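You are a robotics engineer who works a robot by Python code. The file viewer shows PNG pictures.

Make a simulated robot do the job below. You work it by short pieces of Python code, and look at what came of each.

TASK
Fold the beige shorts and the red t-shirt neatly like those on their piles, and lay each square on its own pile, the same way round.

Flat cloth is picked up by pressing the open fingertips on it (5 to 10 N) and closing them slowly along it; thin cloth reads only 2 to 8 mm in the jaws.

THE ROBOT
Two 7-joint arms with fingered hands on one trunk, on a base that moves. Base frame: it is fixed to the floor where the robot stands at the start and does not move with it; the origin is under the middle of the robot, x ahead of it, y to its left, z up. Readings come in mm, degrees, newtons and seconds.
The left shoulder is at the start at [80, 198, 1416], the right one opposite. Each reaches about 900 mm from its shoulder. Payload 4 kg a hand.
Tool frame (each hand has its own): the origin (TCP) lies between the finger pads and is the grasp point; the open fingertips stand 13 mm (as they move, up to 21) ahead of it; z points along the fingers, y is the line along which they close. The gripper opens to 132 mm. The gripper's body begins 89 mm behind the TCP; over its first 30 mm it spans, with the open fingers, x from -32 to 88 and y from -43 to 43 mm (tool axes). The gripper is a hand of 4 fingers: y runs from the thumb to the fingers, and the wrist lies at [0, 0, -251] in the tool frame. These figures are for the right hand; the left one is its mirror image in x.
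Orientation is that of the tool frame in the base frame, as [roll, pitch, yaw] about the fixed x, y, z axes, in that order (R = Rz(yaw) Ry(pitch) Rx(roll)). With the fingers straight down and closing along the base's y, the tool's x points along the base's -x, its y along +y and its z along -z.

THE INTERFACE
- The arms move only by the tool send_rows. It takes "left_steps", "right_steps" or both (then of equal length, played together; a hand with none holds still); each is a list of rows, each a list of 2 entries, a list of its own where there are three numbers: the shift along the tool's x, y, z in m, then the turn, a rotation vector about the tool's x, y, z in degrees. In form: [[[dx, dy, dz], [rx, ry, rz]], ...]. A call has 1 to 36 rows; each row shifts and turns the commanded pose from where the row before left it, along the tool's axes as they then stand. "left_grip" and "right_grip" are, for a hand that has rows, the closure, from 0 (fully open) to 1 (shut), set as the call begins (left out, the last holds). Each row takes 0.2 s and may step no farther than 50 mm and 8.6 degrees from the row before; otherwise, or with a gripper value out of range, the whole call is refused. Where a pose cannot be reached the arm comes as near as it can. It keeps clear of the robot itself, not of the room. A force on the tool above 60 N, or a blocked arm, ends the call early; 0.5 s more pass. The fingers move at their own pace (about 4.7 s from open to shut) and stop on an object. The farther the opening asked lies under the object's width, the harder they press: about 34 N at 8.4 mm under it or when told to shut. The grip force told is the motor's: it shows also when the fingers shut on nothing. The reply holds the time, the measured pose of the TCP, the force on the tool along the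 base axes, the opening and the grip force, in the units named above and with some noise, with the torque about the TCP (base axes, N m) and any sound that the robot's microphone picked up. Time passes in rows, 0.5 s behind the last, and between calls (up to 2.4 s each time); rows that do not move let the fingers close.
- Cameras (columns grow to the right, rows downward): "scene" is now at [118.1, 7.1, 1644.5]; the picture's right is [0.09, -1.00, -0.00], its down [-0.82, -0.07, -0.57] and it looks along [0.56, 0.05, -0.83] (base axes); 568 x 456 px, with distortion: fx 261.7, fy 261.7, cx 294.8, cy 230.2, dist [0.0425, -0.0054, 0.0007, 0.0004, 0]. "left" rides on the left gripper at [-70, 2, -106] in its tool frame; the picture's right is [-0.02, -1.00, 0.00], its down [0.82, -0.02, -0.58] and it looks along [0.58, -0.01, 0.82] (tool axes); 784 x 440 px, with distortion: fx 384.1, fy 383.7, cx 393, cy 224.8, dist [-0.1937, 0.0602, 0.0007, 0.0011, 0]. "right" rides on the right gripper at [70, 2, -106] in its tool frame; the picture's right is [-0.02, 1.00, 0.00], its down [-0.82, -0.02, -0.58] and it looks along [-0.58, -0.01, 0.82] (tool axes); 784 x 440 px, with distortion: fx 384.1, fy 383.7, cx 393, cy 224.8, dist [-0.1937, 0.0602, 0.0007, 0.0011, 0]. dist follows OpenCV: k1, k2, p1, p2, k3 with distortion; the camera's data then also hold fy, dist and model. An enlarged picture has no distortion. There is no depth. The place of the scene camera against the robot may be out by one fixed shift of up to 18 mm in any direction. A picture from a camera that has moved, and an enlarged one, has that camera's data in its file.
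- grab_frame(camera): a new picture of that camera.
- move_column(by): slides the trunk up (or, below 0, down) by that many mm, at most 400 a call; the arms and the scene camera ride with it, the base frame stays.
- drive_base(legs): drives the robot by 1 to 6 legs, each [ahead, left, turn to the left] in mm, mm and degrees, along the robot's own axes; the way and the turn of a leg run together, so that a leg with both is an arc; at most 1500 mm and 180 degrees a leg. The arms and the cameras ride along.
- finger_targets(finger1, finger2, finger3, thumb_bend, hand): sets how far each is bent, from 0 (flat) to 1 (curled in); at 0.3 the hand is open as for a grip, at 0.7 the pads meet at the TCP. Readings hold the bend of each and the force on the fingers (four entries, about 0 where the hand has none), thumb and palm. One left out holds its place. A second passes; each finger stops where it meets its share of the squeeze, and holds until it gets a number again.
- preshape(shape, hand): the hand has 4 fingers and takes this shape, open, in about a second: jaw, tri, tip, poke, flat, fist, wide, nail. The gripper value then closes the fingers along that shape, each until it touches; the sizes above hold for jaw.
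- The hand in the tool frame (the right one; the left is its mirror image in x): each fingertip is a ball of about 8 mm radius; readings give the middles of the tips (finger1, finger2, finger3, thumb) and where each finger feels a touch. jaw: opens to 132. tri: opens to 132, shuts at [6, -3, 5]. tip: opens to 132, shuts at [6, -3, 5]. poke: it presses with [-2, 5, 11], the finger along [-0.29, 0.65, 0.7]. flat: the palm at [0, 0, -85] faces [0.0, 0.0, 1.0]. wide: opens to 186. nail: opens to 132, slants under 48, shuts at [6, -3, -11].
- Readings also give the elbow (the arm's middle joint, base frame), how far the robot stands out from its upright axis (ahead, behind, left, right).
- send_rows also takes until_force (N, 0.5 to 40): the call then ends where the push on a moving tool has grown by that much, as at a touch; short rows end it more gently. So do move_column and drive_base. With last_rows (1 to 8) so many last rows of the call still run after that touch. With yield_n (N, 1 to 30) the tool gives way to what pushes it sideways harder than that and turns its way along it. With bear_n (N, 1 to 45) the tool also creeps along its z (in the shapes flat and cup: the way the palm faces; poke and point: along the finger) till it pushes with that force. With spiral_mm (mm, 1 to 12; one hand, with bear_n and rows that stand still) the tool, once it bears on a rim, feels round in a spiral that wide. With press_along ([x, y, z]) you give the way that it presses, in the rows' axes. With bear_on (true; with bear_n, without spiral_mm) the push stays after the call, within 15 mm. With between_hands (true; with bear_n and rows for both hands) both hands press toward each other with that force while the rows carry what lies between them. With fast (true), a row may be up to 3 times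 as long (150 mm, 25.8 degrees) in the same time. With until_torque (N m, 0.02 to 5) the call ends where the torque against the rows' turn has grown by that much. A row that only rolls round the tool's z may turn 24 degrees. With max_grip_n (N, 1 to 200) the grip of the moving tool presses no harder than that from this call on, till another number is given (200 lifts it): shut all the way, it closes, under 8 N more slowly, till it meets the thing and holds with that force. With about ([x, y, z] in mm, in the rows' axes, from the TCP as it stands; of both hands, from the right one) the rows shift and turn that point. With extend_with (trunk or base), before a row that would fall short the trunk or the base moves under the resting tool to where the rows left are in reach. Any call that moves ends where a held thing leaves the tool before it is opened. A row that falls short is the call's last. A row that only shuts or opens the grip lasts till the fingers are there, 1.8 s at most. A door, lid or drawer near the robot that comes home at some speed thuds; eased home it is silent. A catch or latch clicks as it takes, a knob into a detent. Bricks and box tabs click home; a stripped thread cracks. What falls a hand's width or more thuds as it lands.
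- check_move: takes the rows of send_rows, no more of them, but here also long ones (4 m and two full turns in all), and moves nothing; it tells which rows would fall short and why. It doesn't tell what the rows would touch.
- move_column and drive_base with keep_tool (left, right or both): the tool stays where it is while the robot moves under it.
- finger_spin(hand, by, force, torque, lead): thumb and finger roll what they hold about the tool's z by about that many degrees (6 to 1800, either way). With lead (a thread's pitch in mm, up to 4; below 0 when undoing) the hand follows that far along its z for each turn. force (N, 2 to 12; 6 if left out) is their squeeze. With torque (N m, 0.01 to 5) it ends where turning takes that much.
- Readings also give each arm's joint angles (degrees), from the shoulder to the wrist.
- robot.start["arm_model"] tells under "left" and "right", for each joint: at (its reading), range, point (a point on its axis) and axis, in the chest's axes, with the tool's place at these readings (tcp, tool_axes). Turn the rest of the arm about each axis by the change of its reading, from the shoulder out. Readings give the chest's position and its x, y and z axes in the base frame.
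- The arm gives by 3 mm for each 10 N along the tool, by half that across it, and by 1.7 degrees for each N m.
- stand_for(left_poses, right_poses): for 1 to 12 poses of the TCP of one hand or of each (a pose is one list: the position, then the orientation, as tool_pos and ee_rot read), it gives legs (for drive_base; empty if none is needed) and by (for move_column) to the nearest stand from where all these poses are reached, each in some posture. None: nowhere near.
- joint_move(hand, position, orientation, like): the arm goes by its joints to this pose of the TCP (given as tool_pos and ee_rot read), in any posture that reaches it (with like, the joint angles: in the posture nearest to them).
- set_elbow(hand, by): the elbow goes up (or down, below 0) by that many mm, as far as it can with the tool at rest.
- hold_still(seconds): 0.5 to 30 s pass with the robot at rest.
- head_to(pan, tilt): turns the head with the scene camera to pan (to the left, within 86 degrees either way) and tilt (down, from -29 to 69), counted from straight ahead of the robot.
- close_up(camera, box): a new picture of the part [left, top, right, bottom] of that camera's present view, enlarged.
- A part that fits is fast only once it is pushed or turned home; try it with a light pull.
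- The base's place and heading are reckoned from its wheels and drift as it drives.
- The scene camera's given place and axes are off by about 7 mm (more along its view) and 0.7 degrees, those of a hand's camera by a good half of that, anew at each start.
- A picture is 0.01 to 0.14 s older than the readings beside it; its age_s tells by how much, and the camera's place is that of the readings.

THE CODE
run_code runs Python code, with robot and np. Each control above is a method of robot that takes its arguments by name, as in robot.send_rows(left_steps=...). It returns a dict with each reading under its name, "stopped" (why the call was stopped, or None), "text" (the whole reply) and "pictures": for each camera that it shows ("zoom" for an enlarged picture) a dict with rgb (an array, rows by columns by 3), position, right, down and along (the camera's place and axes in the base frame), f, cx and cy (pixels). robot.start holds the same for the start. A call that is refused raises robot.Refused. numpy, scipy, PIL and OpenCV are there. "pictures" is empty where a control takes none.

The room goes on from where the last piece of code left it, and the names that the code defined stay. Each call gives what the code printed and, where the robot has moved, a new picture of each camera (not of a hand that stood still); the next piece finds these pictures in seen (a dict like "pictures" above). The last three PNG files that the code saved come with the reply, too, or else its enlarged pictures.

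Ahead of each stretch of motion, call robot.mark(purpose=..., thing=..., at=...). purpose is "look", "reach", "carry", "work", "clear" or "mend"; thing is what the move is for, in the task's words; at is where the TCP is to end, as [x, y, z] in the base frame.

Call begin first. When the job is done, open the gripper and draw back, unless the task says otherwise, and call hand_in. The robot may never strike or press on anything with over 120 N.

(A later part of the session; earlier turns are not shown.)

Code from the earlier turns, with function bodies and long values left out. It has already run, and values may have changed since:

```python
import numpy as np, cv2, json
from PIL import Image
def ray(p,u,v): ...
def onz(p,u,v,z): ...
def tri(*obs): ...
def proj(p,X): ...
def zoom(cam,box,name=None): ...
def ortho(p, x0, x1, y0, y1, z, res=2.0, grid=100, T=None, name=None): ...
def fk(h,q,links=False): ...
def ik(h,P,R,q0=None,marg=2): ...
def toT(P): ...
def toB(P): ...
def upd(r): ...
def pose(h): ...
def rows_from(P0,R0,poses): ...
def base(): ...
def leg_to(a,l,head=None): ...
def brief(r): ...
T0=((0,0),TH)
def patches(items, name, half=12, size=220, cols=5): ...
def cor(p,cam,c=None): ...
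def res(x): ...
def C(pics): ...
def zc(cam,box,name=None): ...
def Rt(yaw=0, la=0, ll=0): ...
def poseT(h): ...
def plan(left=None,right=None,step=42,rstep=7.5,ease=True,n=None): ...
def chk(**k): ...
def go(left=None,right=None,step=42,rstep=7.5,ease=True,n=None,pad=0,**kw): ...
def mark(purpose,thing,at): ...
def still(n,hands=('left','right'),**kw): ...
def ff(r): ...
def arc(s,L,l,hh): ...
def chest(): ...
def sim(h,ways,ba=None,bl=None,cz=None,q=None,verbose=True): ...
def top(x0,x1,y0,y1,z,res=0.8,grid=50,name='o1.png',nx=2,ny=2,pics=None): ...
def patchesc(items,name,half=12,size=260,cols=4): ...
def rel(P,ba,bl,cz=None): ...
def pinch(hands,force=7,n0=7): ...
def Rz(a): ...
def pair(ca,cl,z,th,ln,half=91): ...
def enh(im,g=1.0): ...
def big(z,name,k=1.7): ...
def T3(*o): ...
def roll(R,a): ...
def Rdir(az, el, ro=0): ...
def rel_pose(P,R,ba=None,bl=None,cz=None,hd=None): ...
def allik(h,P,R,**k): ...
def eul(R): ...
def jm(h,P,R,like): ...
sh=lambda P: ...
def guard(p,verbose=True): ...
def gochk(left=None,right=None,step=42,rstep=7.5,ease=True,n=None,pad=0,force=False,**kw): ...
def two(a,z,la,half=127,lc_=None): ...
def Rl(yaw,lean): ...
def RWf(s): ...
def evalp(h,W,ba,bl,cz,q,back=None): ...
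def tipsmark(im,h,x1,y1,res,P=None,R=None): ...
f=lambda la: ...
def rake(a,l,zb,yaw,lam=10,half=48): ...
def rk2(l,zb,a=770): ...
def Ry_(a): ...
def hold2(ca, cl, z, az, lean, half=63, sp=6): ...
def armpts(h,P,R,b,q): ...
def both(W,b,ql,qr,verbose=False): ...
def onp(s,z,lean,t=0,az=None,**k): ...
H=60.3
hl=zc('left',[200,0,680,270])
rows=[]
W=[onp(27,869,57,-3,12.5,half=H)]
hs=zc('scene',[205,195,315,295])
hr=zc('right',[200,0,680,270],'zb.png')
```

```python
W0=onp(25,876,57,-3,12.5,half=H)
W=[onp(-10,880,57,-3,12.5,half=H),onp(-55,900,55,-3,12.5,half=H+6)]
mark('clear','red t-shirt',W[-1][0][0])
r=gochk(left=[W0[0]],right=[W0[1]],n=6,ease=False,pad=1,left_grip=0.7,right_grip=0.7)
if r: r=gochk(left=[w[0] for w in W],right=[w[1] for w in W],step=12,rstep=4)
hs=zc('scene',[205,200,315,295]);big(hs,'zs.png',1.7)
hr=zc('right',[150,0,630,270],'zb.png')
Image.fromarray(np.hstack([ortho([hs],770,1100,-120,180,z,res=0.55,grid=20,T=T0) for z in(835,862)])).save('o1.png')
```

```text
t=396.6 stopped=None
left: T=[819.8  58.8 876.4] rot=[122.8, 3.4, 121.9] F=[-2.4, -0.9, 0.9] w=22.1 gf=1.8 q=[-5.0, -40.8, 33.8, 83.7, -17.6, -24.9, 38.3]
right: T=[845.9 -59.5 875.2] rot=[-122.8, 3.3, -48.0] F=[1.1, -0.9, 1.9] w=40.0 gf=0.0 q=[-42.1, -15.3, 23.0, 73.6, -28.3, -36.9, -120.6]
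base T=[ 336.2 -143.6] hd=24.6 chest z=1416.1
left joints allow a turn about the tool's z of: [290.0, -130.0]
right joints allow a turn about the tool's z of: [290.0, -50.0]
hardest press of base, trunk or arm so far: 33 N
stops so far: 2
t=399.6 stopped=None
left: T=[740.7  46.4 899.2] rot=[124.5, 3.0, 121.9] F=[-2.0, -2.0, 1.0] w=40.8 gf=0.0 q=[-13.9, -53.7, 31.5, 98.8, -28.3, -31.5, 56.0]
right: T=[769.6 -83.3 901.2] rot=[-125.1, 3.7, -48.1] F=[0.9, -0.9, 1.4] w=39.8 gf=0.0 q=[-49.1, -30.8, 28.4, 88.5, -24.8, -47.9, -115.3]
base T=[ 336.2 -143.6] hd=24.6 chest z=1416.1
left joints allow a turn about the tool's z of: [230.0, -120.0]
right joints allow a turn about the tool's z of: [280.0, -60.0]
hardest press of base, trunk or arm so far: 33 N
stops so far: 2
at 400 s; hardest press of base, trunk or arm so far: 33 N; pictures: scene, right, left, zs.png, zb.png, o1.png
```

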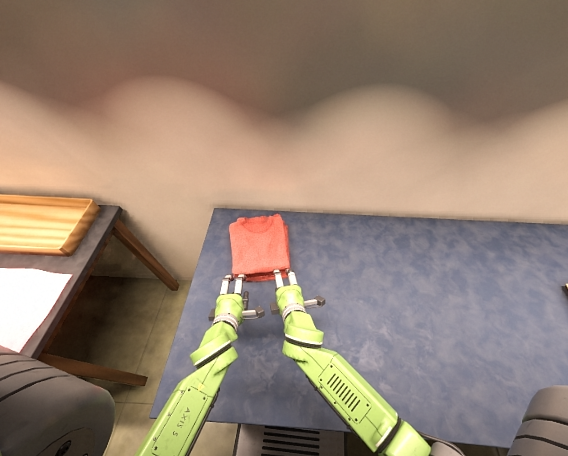

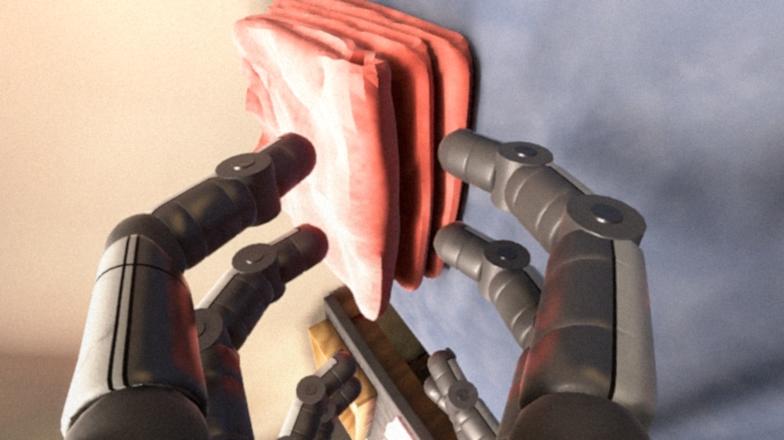

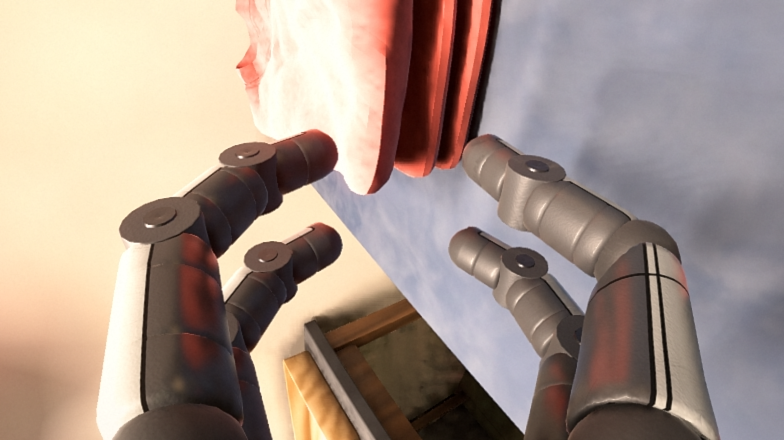

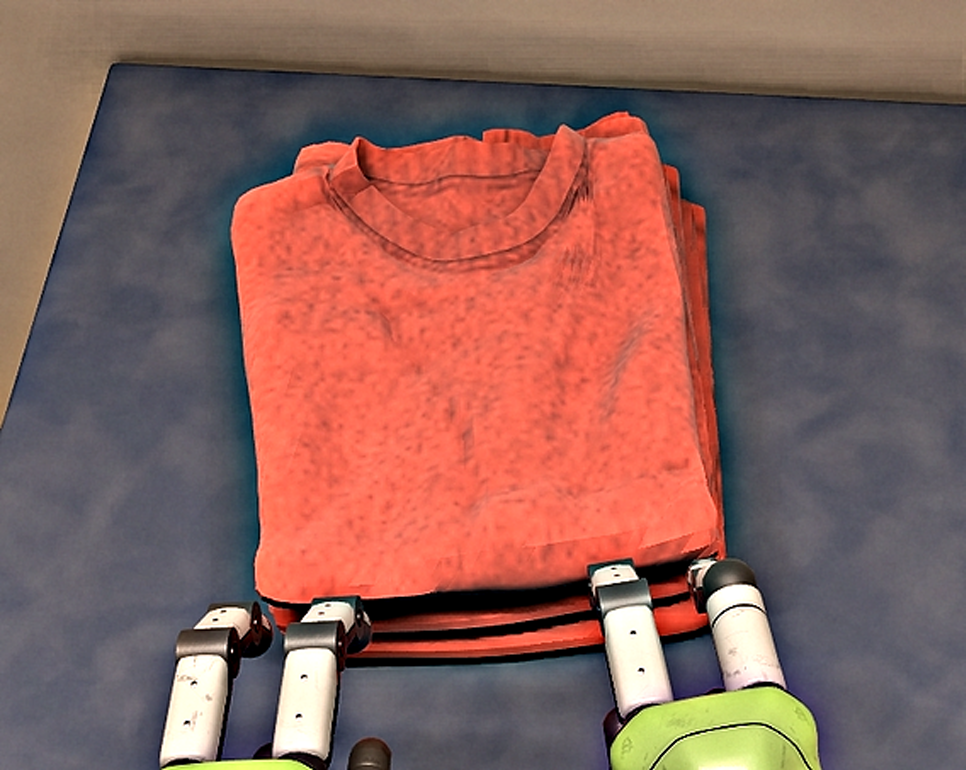

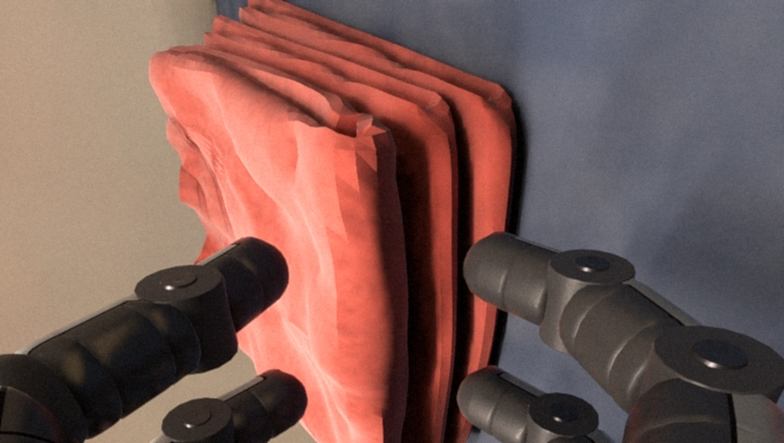

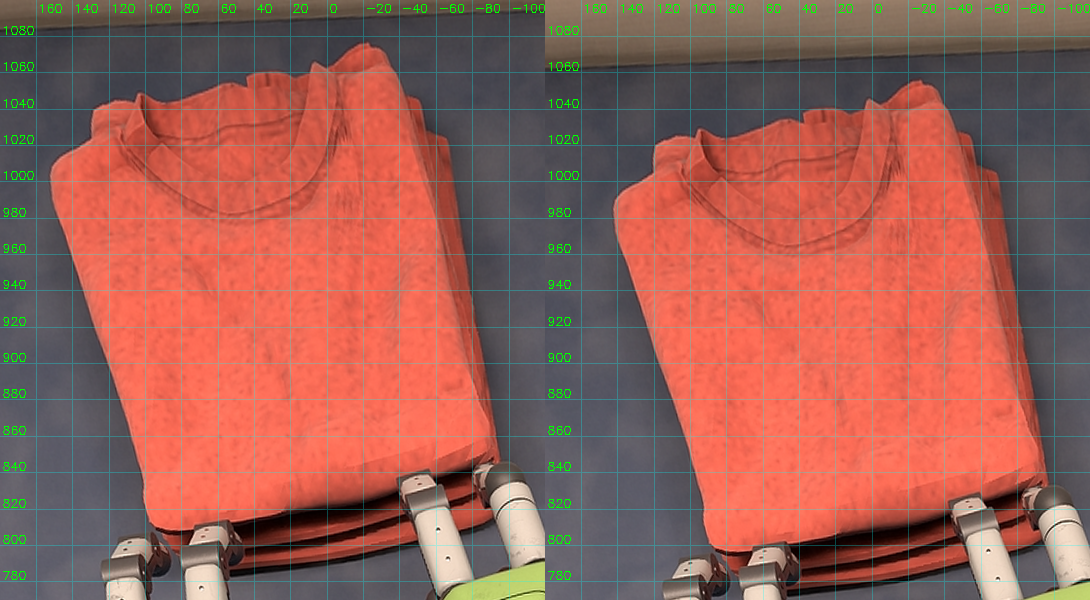

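```python
robot.mark(purpose='look',thing='beige shorts',at=[float(v) for v in pose('right')[0]])
r=robot.head_to(pan=-55,tilt=42);brief(r)
sc=cor(robot.grab_frame(camera='scene')['pictures']['scene'],'scene')
uv=proj(sc,toB(np.array([[a,l,z] for a in(590,910) for l in(-980,-1330) for z in(803,880)])));print(uv.min(0),uv.max(0))
lo=uv.min(0);hi=uv.max(0)
hs=zc('scene',[float(lo[0]),float(lo[1]),float(hi[0]),float(hi[1])]);big(hs,'zs.png',1.8)
ortho([hs],560,940,-1370,-960,845,res=0.5,grid=50,T=T0,name='o1.png');None
```

```text
t=401.3 stopped=None
left: T=[741.3  46.1 899.5] rot=[124.5, 3.0, 121.9] F=[-1.9, -2.1, 1.0] w=40.8 gf=0.1 q=[-14.0, -53.7, 31.5, 98.8, -28.2, -31.7, 56.0]
right: T=[770.  -83.  900.9] rot=[-125.1, 3.7, -48.1] F=[0.5, -1.1, 1.6] w=39.8 gf=0.0 q=[-49.1, -30.7, 28.3, 88.4, -24.8, -47.9, -115.3]
base T=[ 336.2 -143.6] hd=24.6 chest z=1416.1
hardest press of base, trunk or arm so far: 33 N
stops so far: 2
[301.05469249 191.13960769] [397.7791452  269.57270261]
at 401 s; hardest press of base, trunk or arm so far: 33 N; pictures: scene, zs.png, o1.png
```

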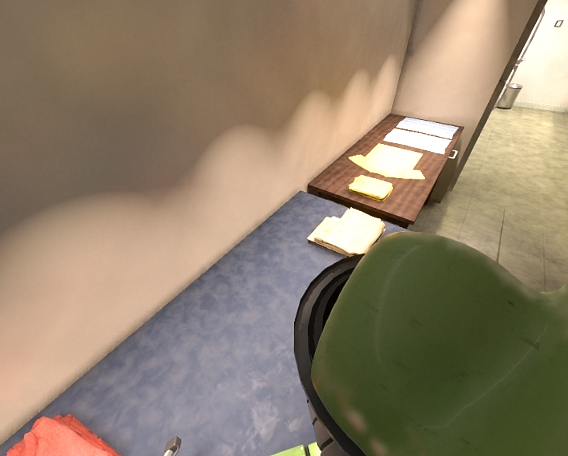

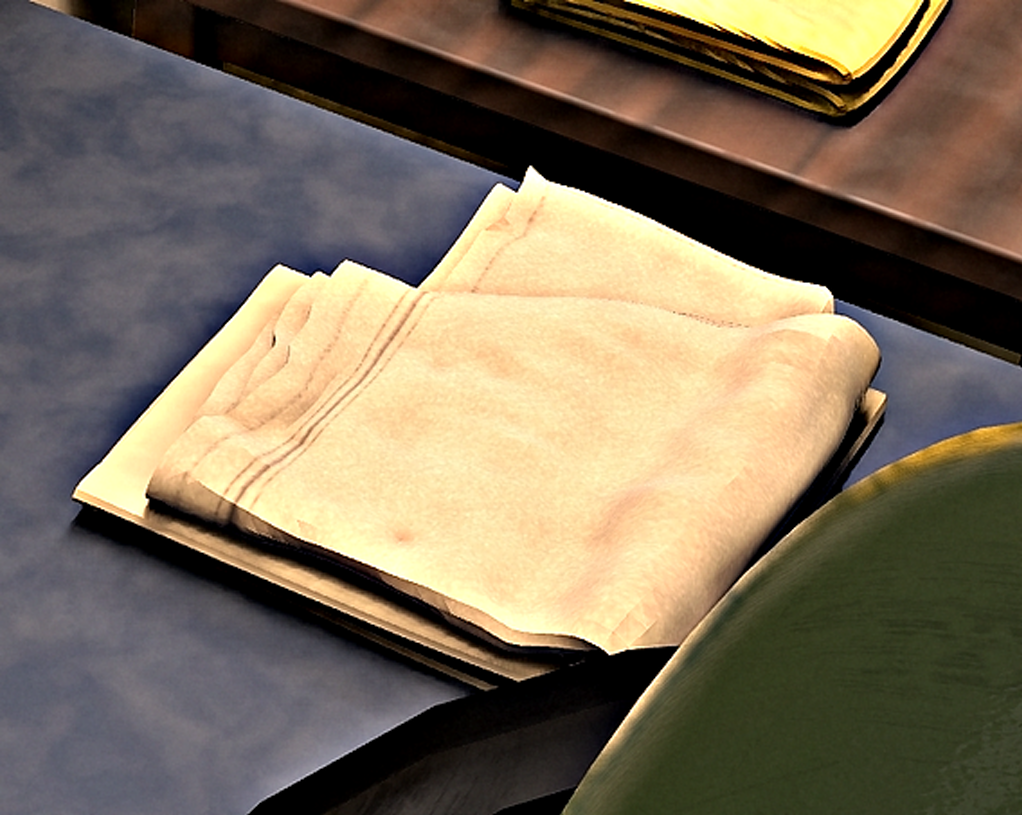

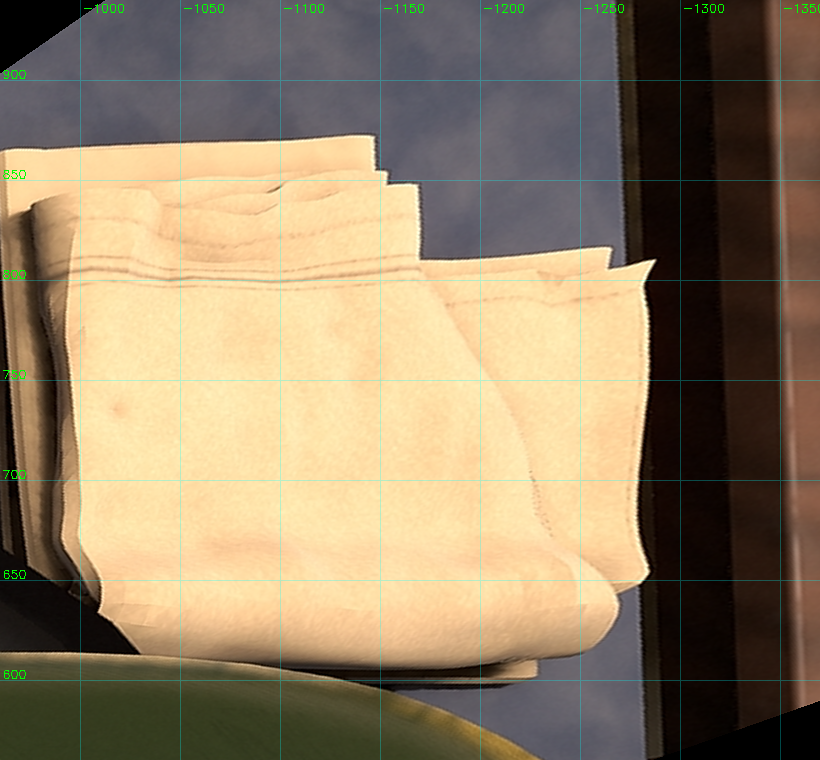

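```python
mark('mend','beige shorts',[830,-1110,885])
r=robot.head_to(pan=4.9,tilt=55.5);brief(r)
r=robot.drive_base(legs=[leg_to(325,-945)]);brief(r)
pp=top(560,940,-1370,-960,845,res=0.5)
```

```text
t=403.0 stopped=None
left: T=[741.3  46.1 899.5] rot=[124.5, 3.0, 121.9] F=[-1.9, -2.0, 1.1] w=40.8 gf=0.2 q=[-14.0, -53.7, 31.5, 98.8, -28.2, -31.7, 56.0]
right: T=[769.9 -83.  900.9] rot=[-125.1, 3.7, -48.1] F=[0.4, -1.2, 1.6] w=39.8 gf=0.1 q=[-49.1, -30.7, 28.3, 88.4, -24.8, -47.9, -115.3]
base T=[ 336.2 -143.6] hd=24.6 chest z=1416.1
hardest press of base, trunk or arm so far: 33 N
stops so far: 2
t=407.4 stopped=None
left: T=[ 732.2 -764.9  899.9] rot=[124.5, 2.9, 122.1] F=[-3.0, -1.9, 0.5] w=40.8 gf=0.0 q=[-14.0, -53.7, 31.5, 98.8, -28.3, -31.8, 56.1]
right: T=[ 761.3 -894.3  900.7] rot=[-125.1, 3.9, -48.0] F=[2.2, -1.7, 1.7] w=39.8 gf=0.0 q=[-49.0, -30.7, 28.3, 88.4, -24.8, -47.7, -115.4]
base T=[ 328.9 -951.9] hd=24.7 chest z=1416.1
hardest press of base, trunk or arm so far: 33 N
stops so far: 2
at 407 s; hardest press of base, trunk or arm so far: 33 N; pictures: scene, right, left, o1.png
```

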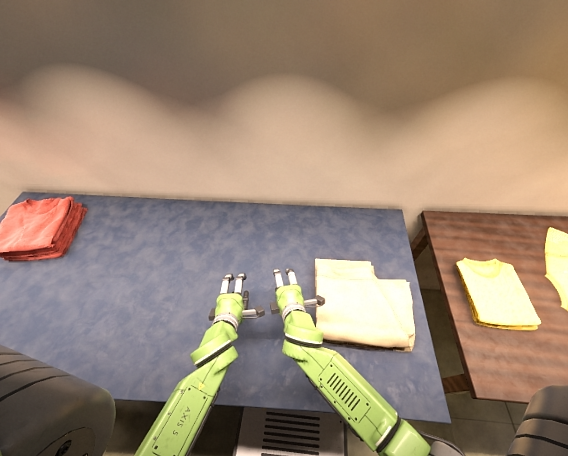

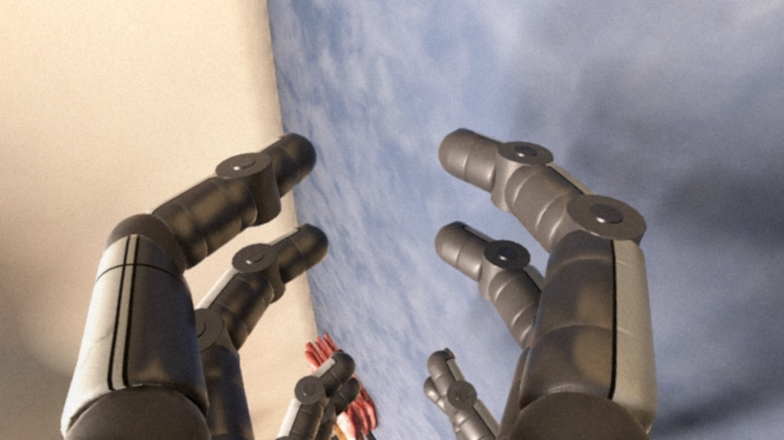

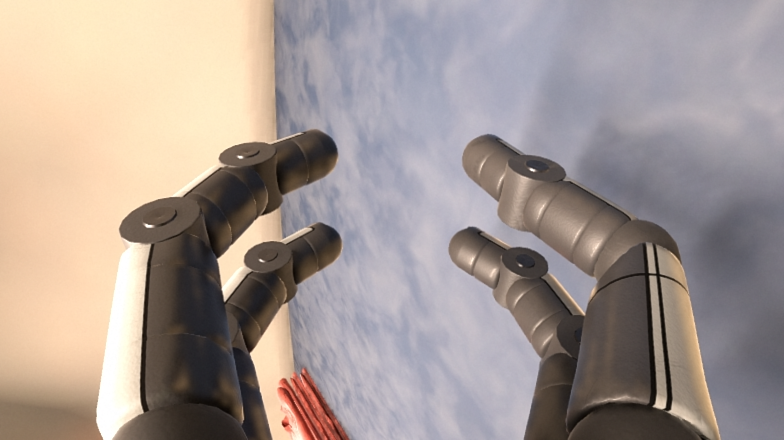

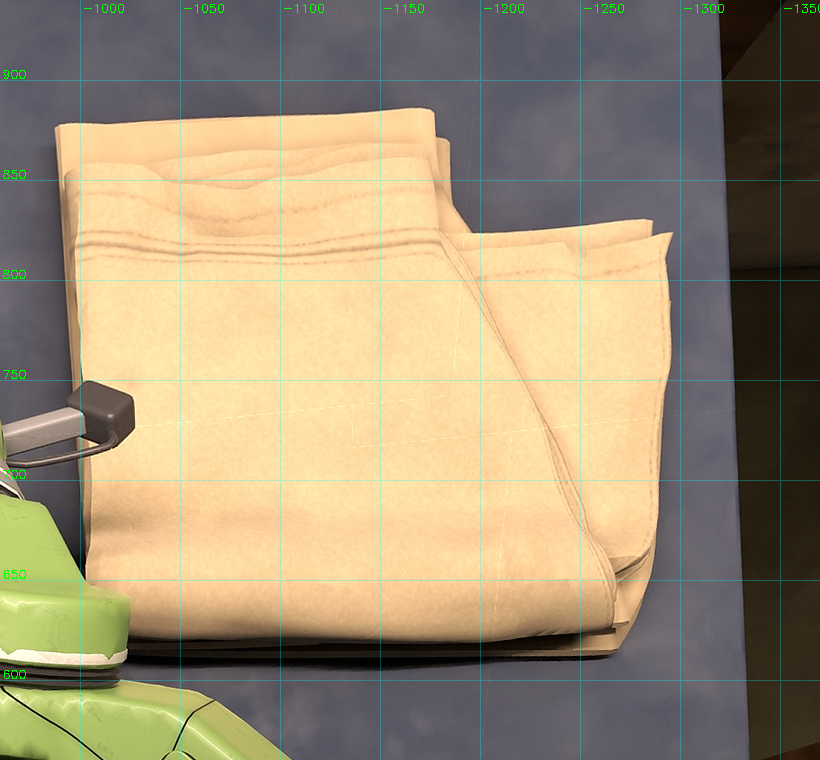

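```python
w=[([800,-990,925],Rt(95,la=25)),([848,-1100,895],Rt(91,la=-7))]
sim('right',w+[([848,-1100,852],Rt(91,la=-7)),([862,-1100,872],Rt(91,la=-20))])
mark('mend','beige shorts',w[-1][0])
r=gochk(right=w,right_grip=0.6,step=36)
hr=zc('right',[180,0,640,330],'zb.png')
rows=[]
for z in(832,844,856):
    rows.append(np.hstack([tipsmark(ortho([p_],780,910,-1220,-980,z,res=0.42,grid=20,T=T0),'right',910,-980,0.42) for p_ in(pp,[hr]) for p_ in [p_]]) if False else np.hstack([ortho(pp,780,910,-1220,-980,z,res=0.42,grid=20,T=T0),tipsmark(ortho([hr],780,910,-1220,-980,z,res=0.42,grid=20,T=T0),'right',910,-980,0.42)]))
Image.fromarray(np.vstack(rows)).save('o1.png')
```

```text
right [ 800 -990  925] err 0.0 q [ -29.  -26.   48.   80.   17.  -96. -127.] j3,j4,wrist [  343. -1187.  1265.] [  427. -1140.  1123.] [ 694. -990. 1153.]
right [  848 -1100   895] err 0.0 q [  -6.    6.   42.   44.   44. -124. -131.] j3,j4,wrist [  425. -1150.  1249.] [  574. -1133.  1165.] [  879. -1100.  1145.]
right [  848 -1100   852] err 0.0 q [  -6.   10.   34.   42.   39. -115. -137.] j3,j4,wrist [  436. -1148.  1251.] [  578. -1133.  1156.] [  879. -1100.  1102.]
right [  862 -1100   872] err 0.0 q [  -5.   35.   19.   23.   43. -120. -135.] j3,j4,wrist [  503. -1143.  1279.] [  659. -1128.  1210.] [  948. -1100.  1108.]
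t=409.9 stopped=None
left: T=[ 733.1 -762.5  899.2] rot=[124.6, 3.0, 122.1] F=[-2.0, -2.1, 1.4] w=40.8 gf=0.1 q=[-14.0, -53.8, 31.5, 98.9, -28.3, -31.7, 56.1]
right: T=[  848.1 -1098.2   895.4] rot=[172.6, -0.1, -64.8] F=[-1.0, 0.4, 0.2] w=52.8 gf=0.0 q=[-5.9, 5.4, 44.0, 43.3, 44.1, -124.4, -131.0]
base T=[ 328.9 -951.5] hd=24.7 chest z=1416.1
right joints allow a turn about the tool's z of: [310.0, -40.0]
hardest press of base, trunk or arm so far: 33 N
stops so far: 2
at 410 s; hardest press of base, trunk or arm so far: 33 N; pictures: scene, right, zb.png, o1.png
```

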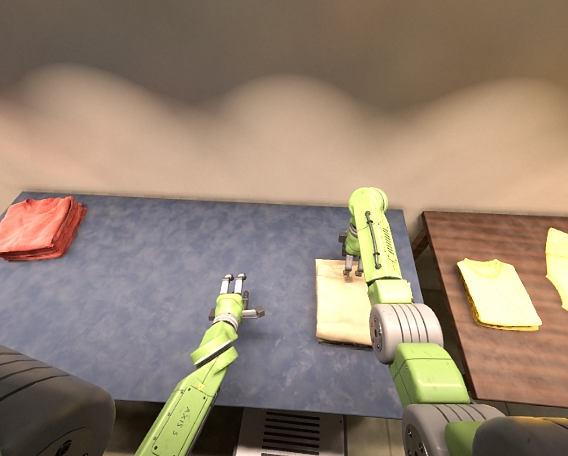

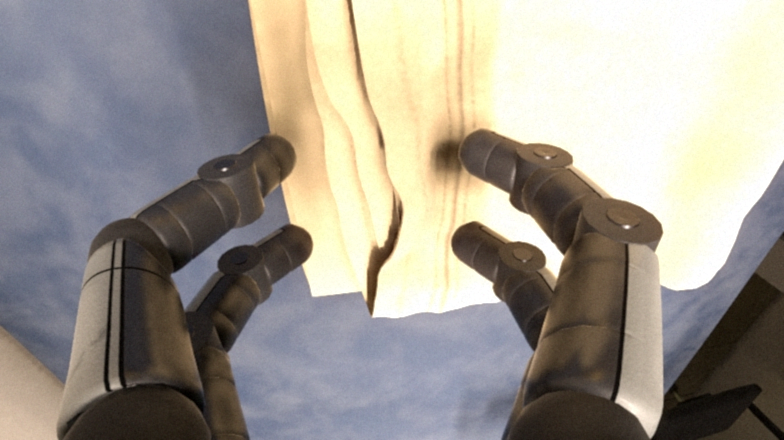

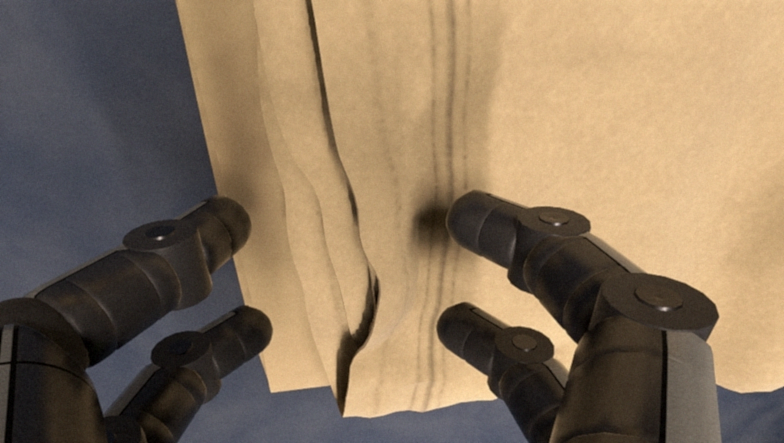

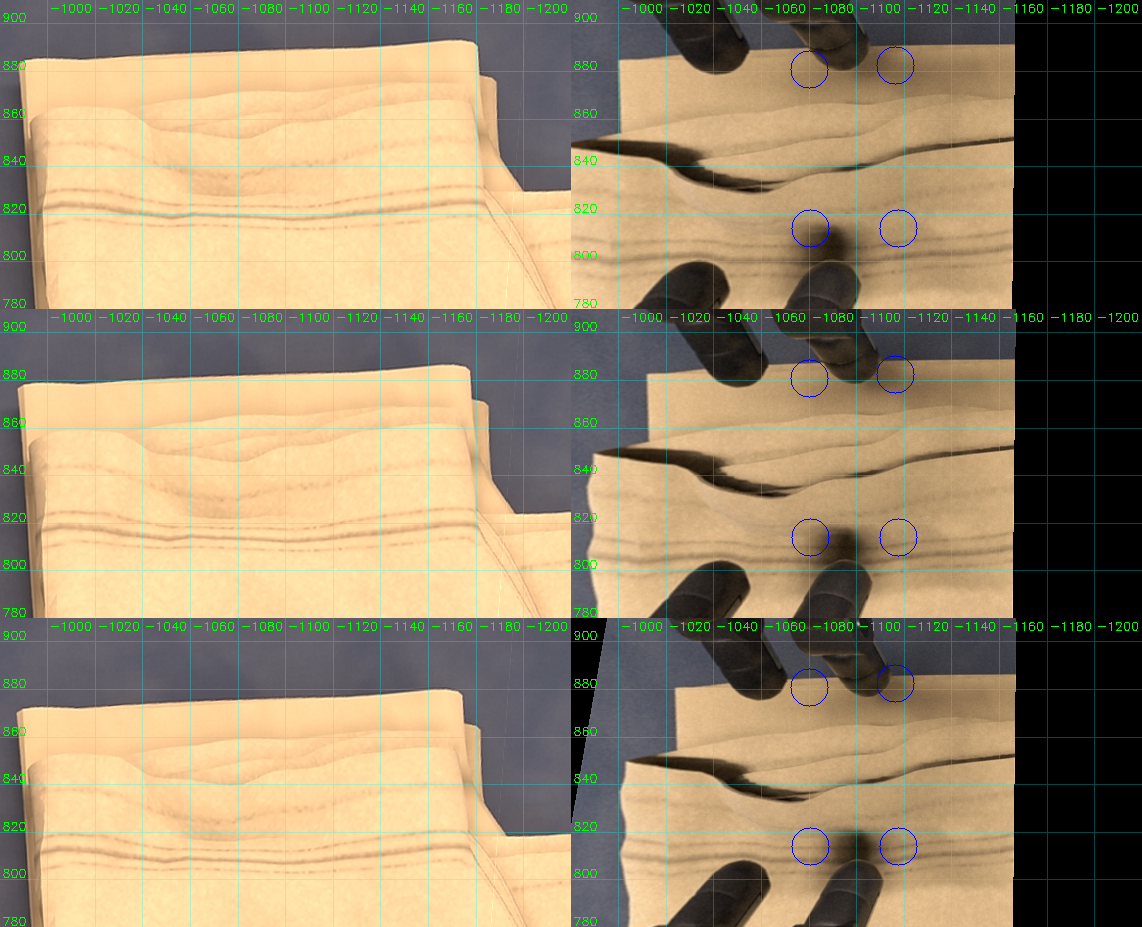

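```python
mark('mend','beige shorts',[843,-1122,851])
r=gochk(right=[([853,-1121,875],Rt(92,la=-12)),([853,-1122,851.5],Rt(92,la=-12))],right_grip=0.74,step=12,pad=1)
_=zc('right',[240,40,560,300],'za.png')
if r and r['right_contact_force'][2]<8:
    r=go(right=[([843,-1122,850.5],Rt(92,la=-18))],n=6,ease=False,pad=2,right_grip=1)
_=zc('right',[240,40,560,300],'zb.png')
```

```text
t=411.7 stopped=None
left: T=[ 732.7 -762.5  899.2] rot=[124.6, 3.0, 122.1] F=[-2.3, -1.6, 0.9] w=40.8 gf=0.0 q=[-14.0, -53.8, 31.5, 98.8, -28.3, -31.7, 56.1]
right: T=[  853.8 -1121.2   851.6] rot=[168.4, 0.5, -63.6] F=[1.4, -0.5, 1.7] w=34.1 gf=0.0 q=[-2.9, 16.7, 31.2, 35.4, 39.7, -116.6, -139.9]
base T=[ 328.9 -951.5] hd=24.7 chest z=1416.1
right joints allow a turn about the tool's z of: [320.0, -30.0]
hardest press of base, trunk or arm so far: 33 N
stops so far: 2
t=413.7 stopped=None
left: T=[ 732.7 -762.4  899.1] rot=[124.6, 3.0, 122.1] F=[-2.3, -1.7, 1.1] w=40.8 gf=0.1 q=[-14.0, -53.7, 31.5, 98.8, -28.3, -31.7, 56.1]
right: T=[  844.8 -1122.4   852.6] rot=[162.4, 0.4, -63.6] F=[3.7, 2.4, 6.0] w=0.0 gf=34.2 q=[-2.8, 23.1, 27.9, 28.6, 41.5, -119.8, -138.2]
base T=[ 328.9 -951.5] hd=24.7 chest z=1416.2
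right joints allow a turn about the tool's z of: [310.0, -30.0]
hardest press of base, trunk or arm so far: 33 N
stops so far: 2
at 414 s; hardest press of base, trunk or arm so far: 33 N; pictures: scene, right, za.png, zb.png
```

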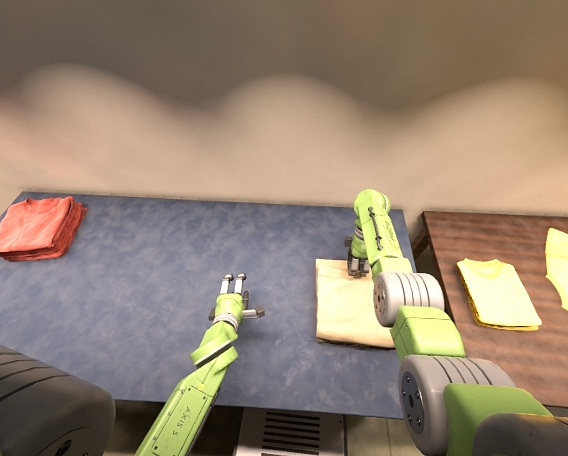

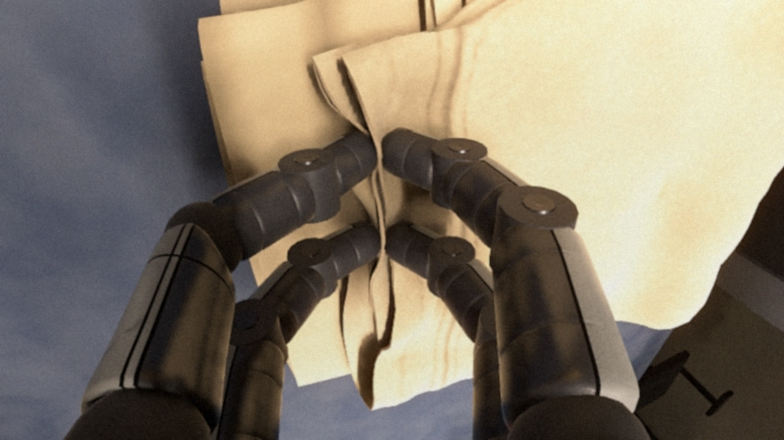

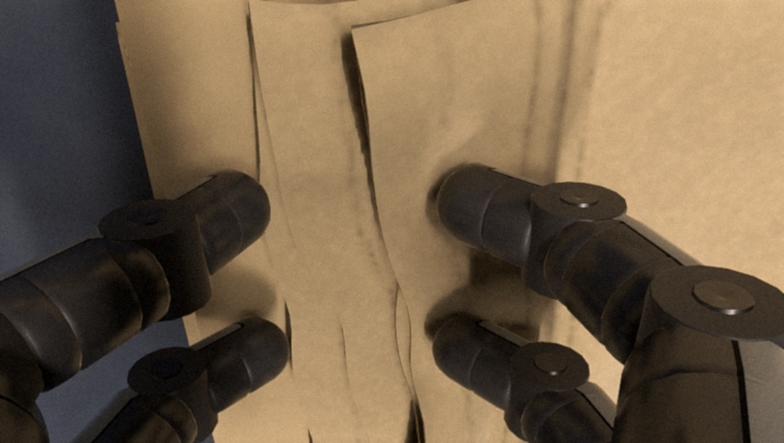

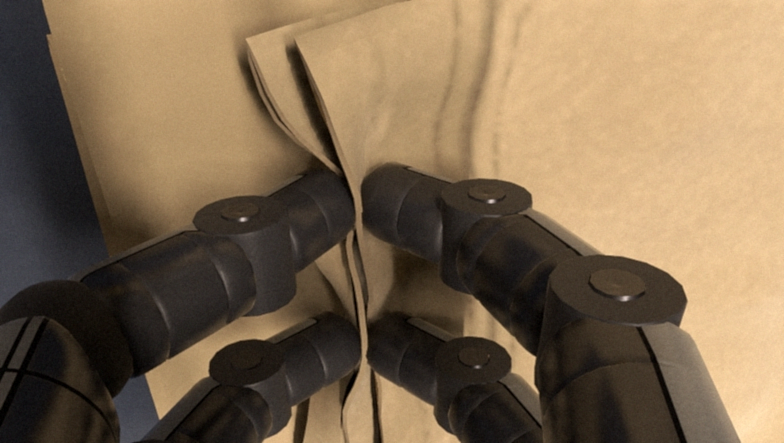

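```python
mark('mend','beige shorts',[872,-1121,866])
r=gochk(right=[([849,-1122,863],Rt(92,la=-19)),([872,-1121,867],Rt(92,la=-20))],step=7,pad=1)
_=zc('right',[160,0,700,330],'zb.png')
pp=top(560,940,-1370,-960,845,res=0.5)
```

```text
t=415.6 stopped=None
left: T=[ 732.5 -762.5  899.4] rot=[124.6, 3.0, 122.1] F=[-2.5, -1.9, 1.3] w=40.8 gf=0.1 q=[-14.0, -53.8, 31.5, 98.9, -28.4, -31.7, 56.2]
right: T=[  870.1 -1121.    864.3] rot=[159.8, 0.8, -63.8] F=[-0.7, 0.1, -0.1] w=0.0 gf=34.1 q=[-2.6, 39.5, 14.8, 20.1, 39.8, -116.1, -140.5]
base T=[ 328.9 -951.5] hd=24.7 chest z=1416.1
right joints allow a turn about the tool's z of: [310.0, -30.0]
hardest press of base, trunk or arm so far: 33 N
stops so far: 2
at 416 s; hardest press of base, trunk or arm so far: 33 N; pictures: scene, right, zb.png, o1.png
```

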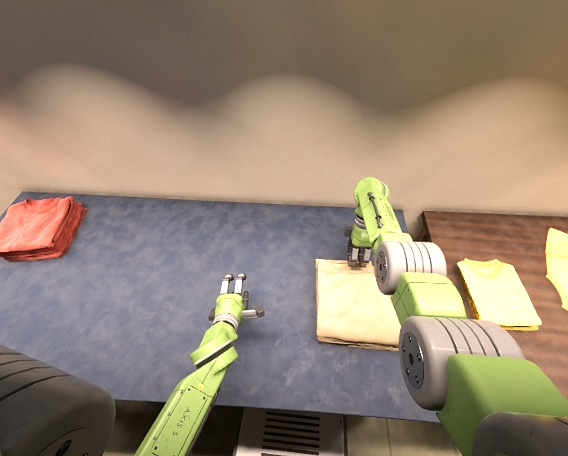

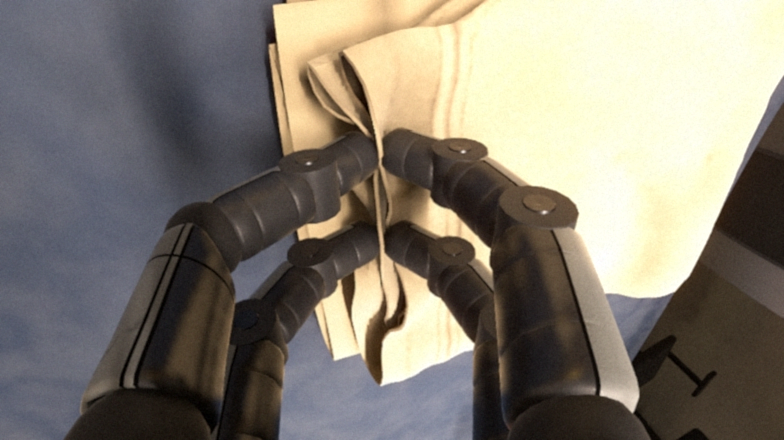

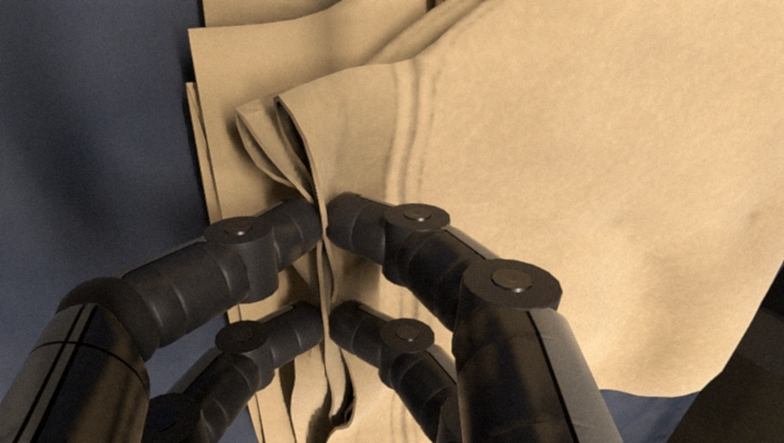

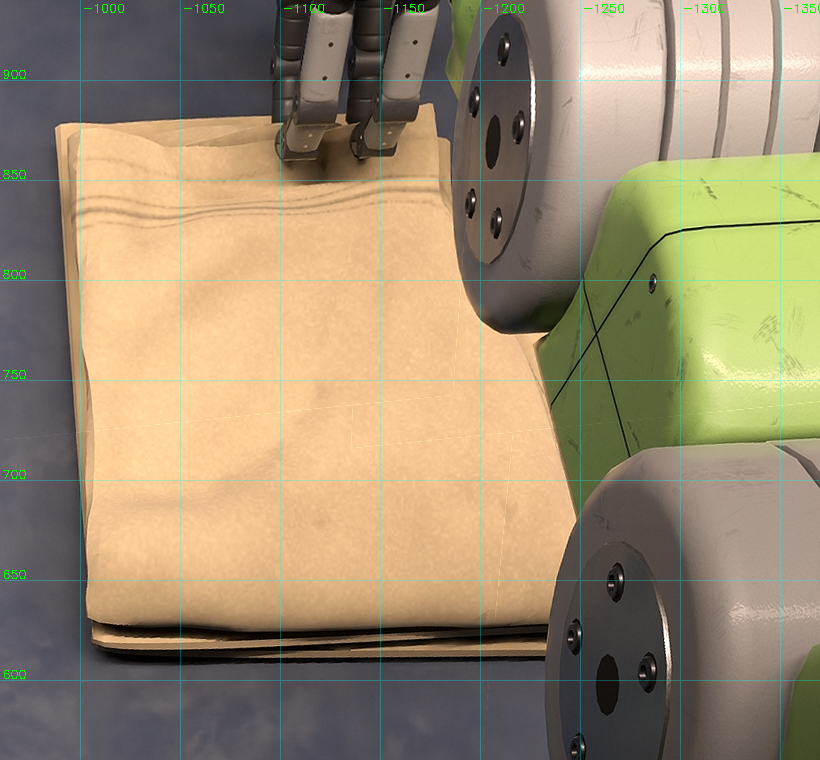

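```python
r=gochk(right=[([878,-1121,863],Rt(92,la=-19))],step=5)
mark('clear','beige shorts',[720,-960,990])
r=gochk(right=[([879,-1121,868],Rt(92,la=-18))],n=5,ease=False,pad=1,right_grip=0.66)
r=gochk(right=[([878,-1118,905],Rt(92,la=-10)),([800,-1020,975],Rt(92,la=15)),([740,-930,990],Rt(95,la=35))],left=[([730,-755,915],None),([722,-720,970],Rt(-85,la=45)),([715,-690,990],Rt(-88,la=35))],step=30,left_grip=0.2,right_grip=0.2)
pp=top(560,940,-1370,-960,845,res=0.5)
hs=zc('scene',[305,248,425,360]);big(hs,'zs.png',1.7)
```

```text
t=417.4 stopped=None
left: T=[ 732.8 -762.4  899.2] rot=[124.6, 3.0, 122.1] F=[-2.6, -1.9, 1.2] w=40.8 gf=0.2 q=[-14.0, -53.8, 31.5, 98.9, -28.3, -31.7, 56.2]
right: T=[  878.5 -1120.9   863.8] rot=[160.8, 0.8, -63.3] F=[-0.4, 0.3, -1.0] w=0.0 gf=34.3 q=[-2.6, 41.9, 12.0, 20.0, 38.5, -113.9, -142.1]
base T=[ 328.9 -951.5] hd=24.7 chest z=1416.1
right joints allow a turn about the tool's z of: [320.0, -30.0]
hardest press of base, trunk or arm so far: 33 N
stops so far: 2
t=418.8 stopped=None
left: T=[ 732.6 -762.4  899.3] rot=[124.6, 3.0, 122.1] F=[-2.4, -2.0, 1.2] w=40.8 gf=0.2 q=[-14.0, -53.8, 31.5, 98.9, -28.3, -31.7, 56.2]
right: T=[  878.7 -1120.9   868. ] rot=[161.8, 0.4, -63.8] F=[0.9, 0.4, -0.2] w=46.8 gf=0.0 q=[-2.7, 37.9, 16.6, 21.7, 39.3, -115.8, -140.4]
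base T=[ 328.9 -951.5] hd=24.7 chest z=1416.2
right joints allow a turn about the tool's z of: [310.0, -30.0]
hardest press of base, trunk or arm so far: 33 N
stops so far: 2
NOT RUN: left hand would fall short: row 6, 7, 8, 9, 10, 11 (row 6: the arm would meet the robot's body; short by 12.0 mm and 2.0 degrees; the last pose is in reach with the trunk moved by -50.0 mm; with extend_with the robot looks for a place from which the rows are in reach)
at 419 s; hardest press of base, trunk or arm so far: 33 N; pictures: scene, right, o1.png, zs.png
```

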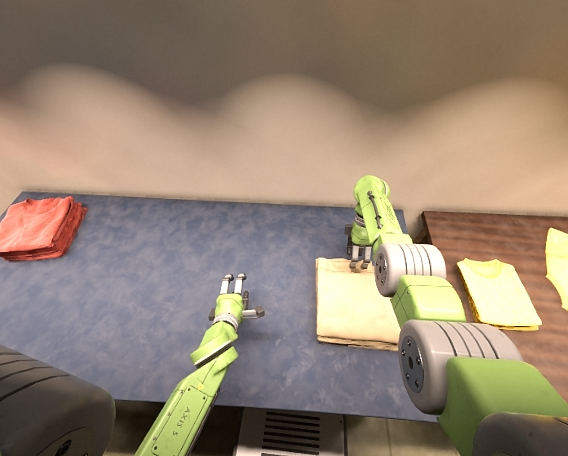

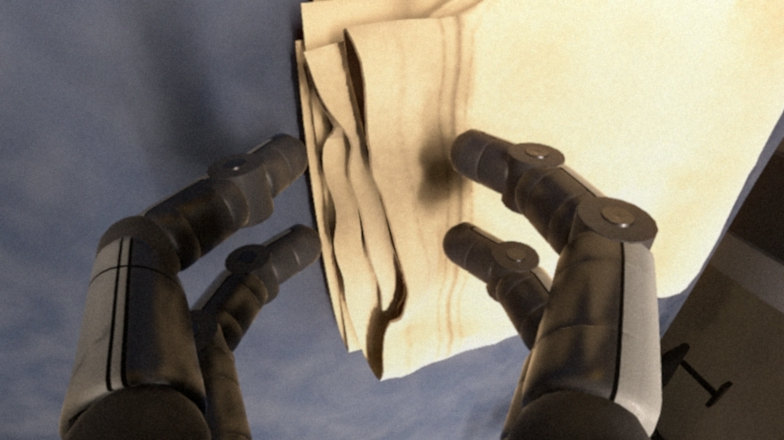

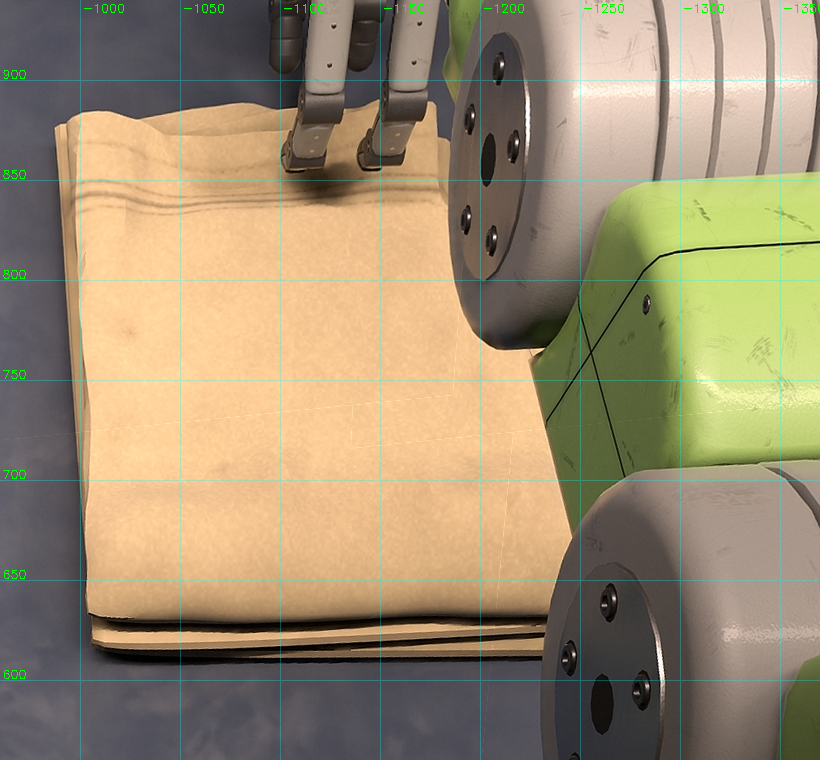

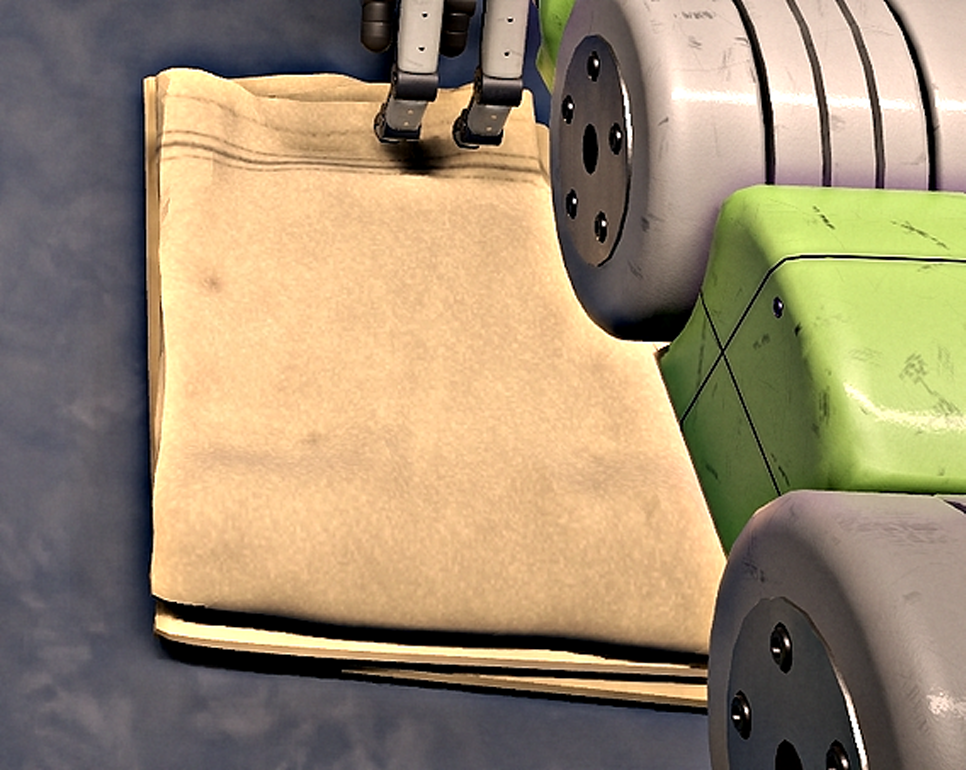

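```python
r=gochk(right=[([878,-1118,905],Rt(92,la=-10)),([810,-1030,975],Rt(92,la=12)),([750,-930,990],Rt(95,la=30))],left=[([740,-762,912],None),([755,-745,965],Rt(-82,la=45)),([760,-725,985],Rt(-85,la=35))],step=30,left_grip=0.2,right_grip=0.2)
pp=top(560,940,-1370,-960,845,res=0.5)
hs=zc('scene',[305,248,425,360]);big(hs,'zs.png',1.7)
hs=zc('scene',[0,185,100,270]);big(hs,'zr.png',1.5)
```

```text
GUARD [('left', 5, 55, [-2.0, -58.0, 45.0, 103.0, 9.0, -49.0, 24.0]), ('left', 6, 48, [1.0, -59.0, 48.0, 104.0, 16.0, -55.0, 21.0]), ('left', 7, 43, [3.0, -58.0, 51.0, 103.0, 20.0, -61.0, 19.0]), ('left', 8, 40, [5.0, -58.0, 53.0, 103.0, 22.0, -67.0, 19.0])]
NOT RUN
at 419 s; hardest press of base, trunk or arm so far: 33 N; pictures: scene, o1.png, zs.png, zr.png
```

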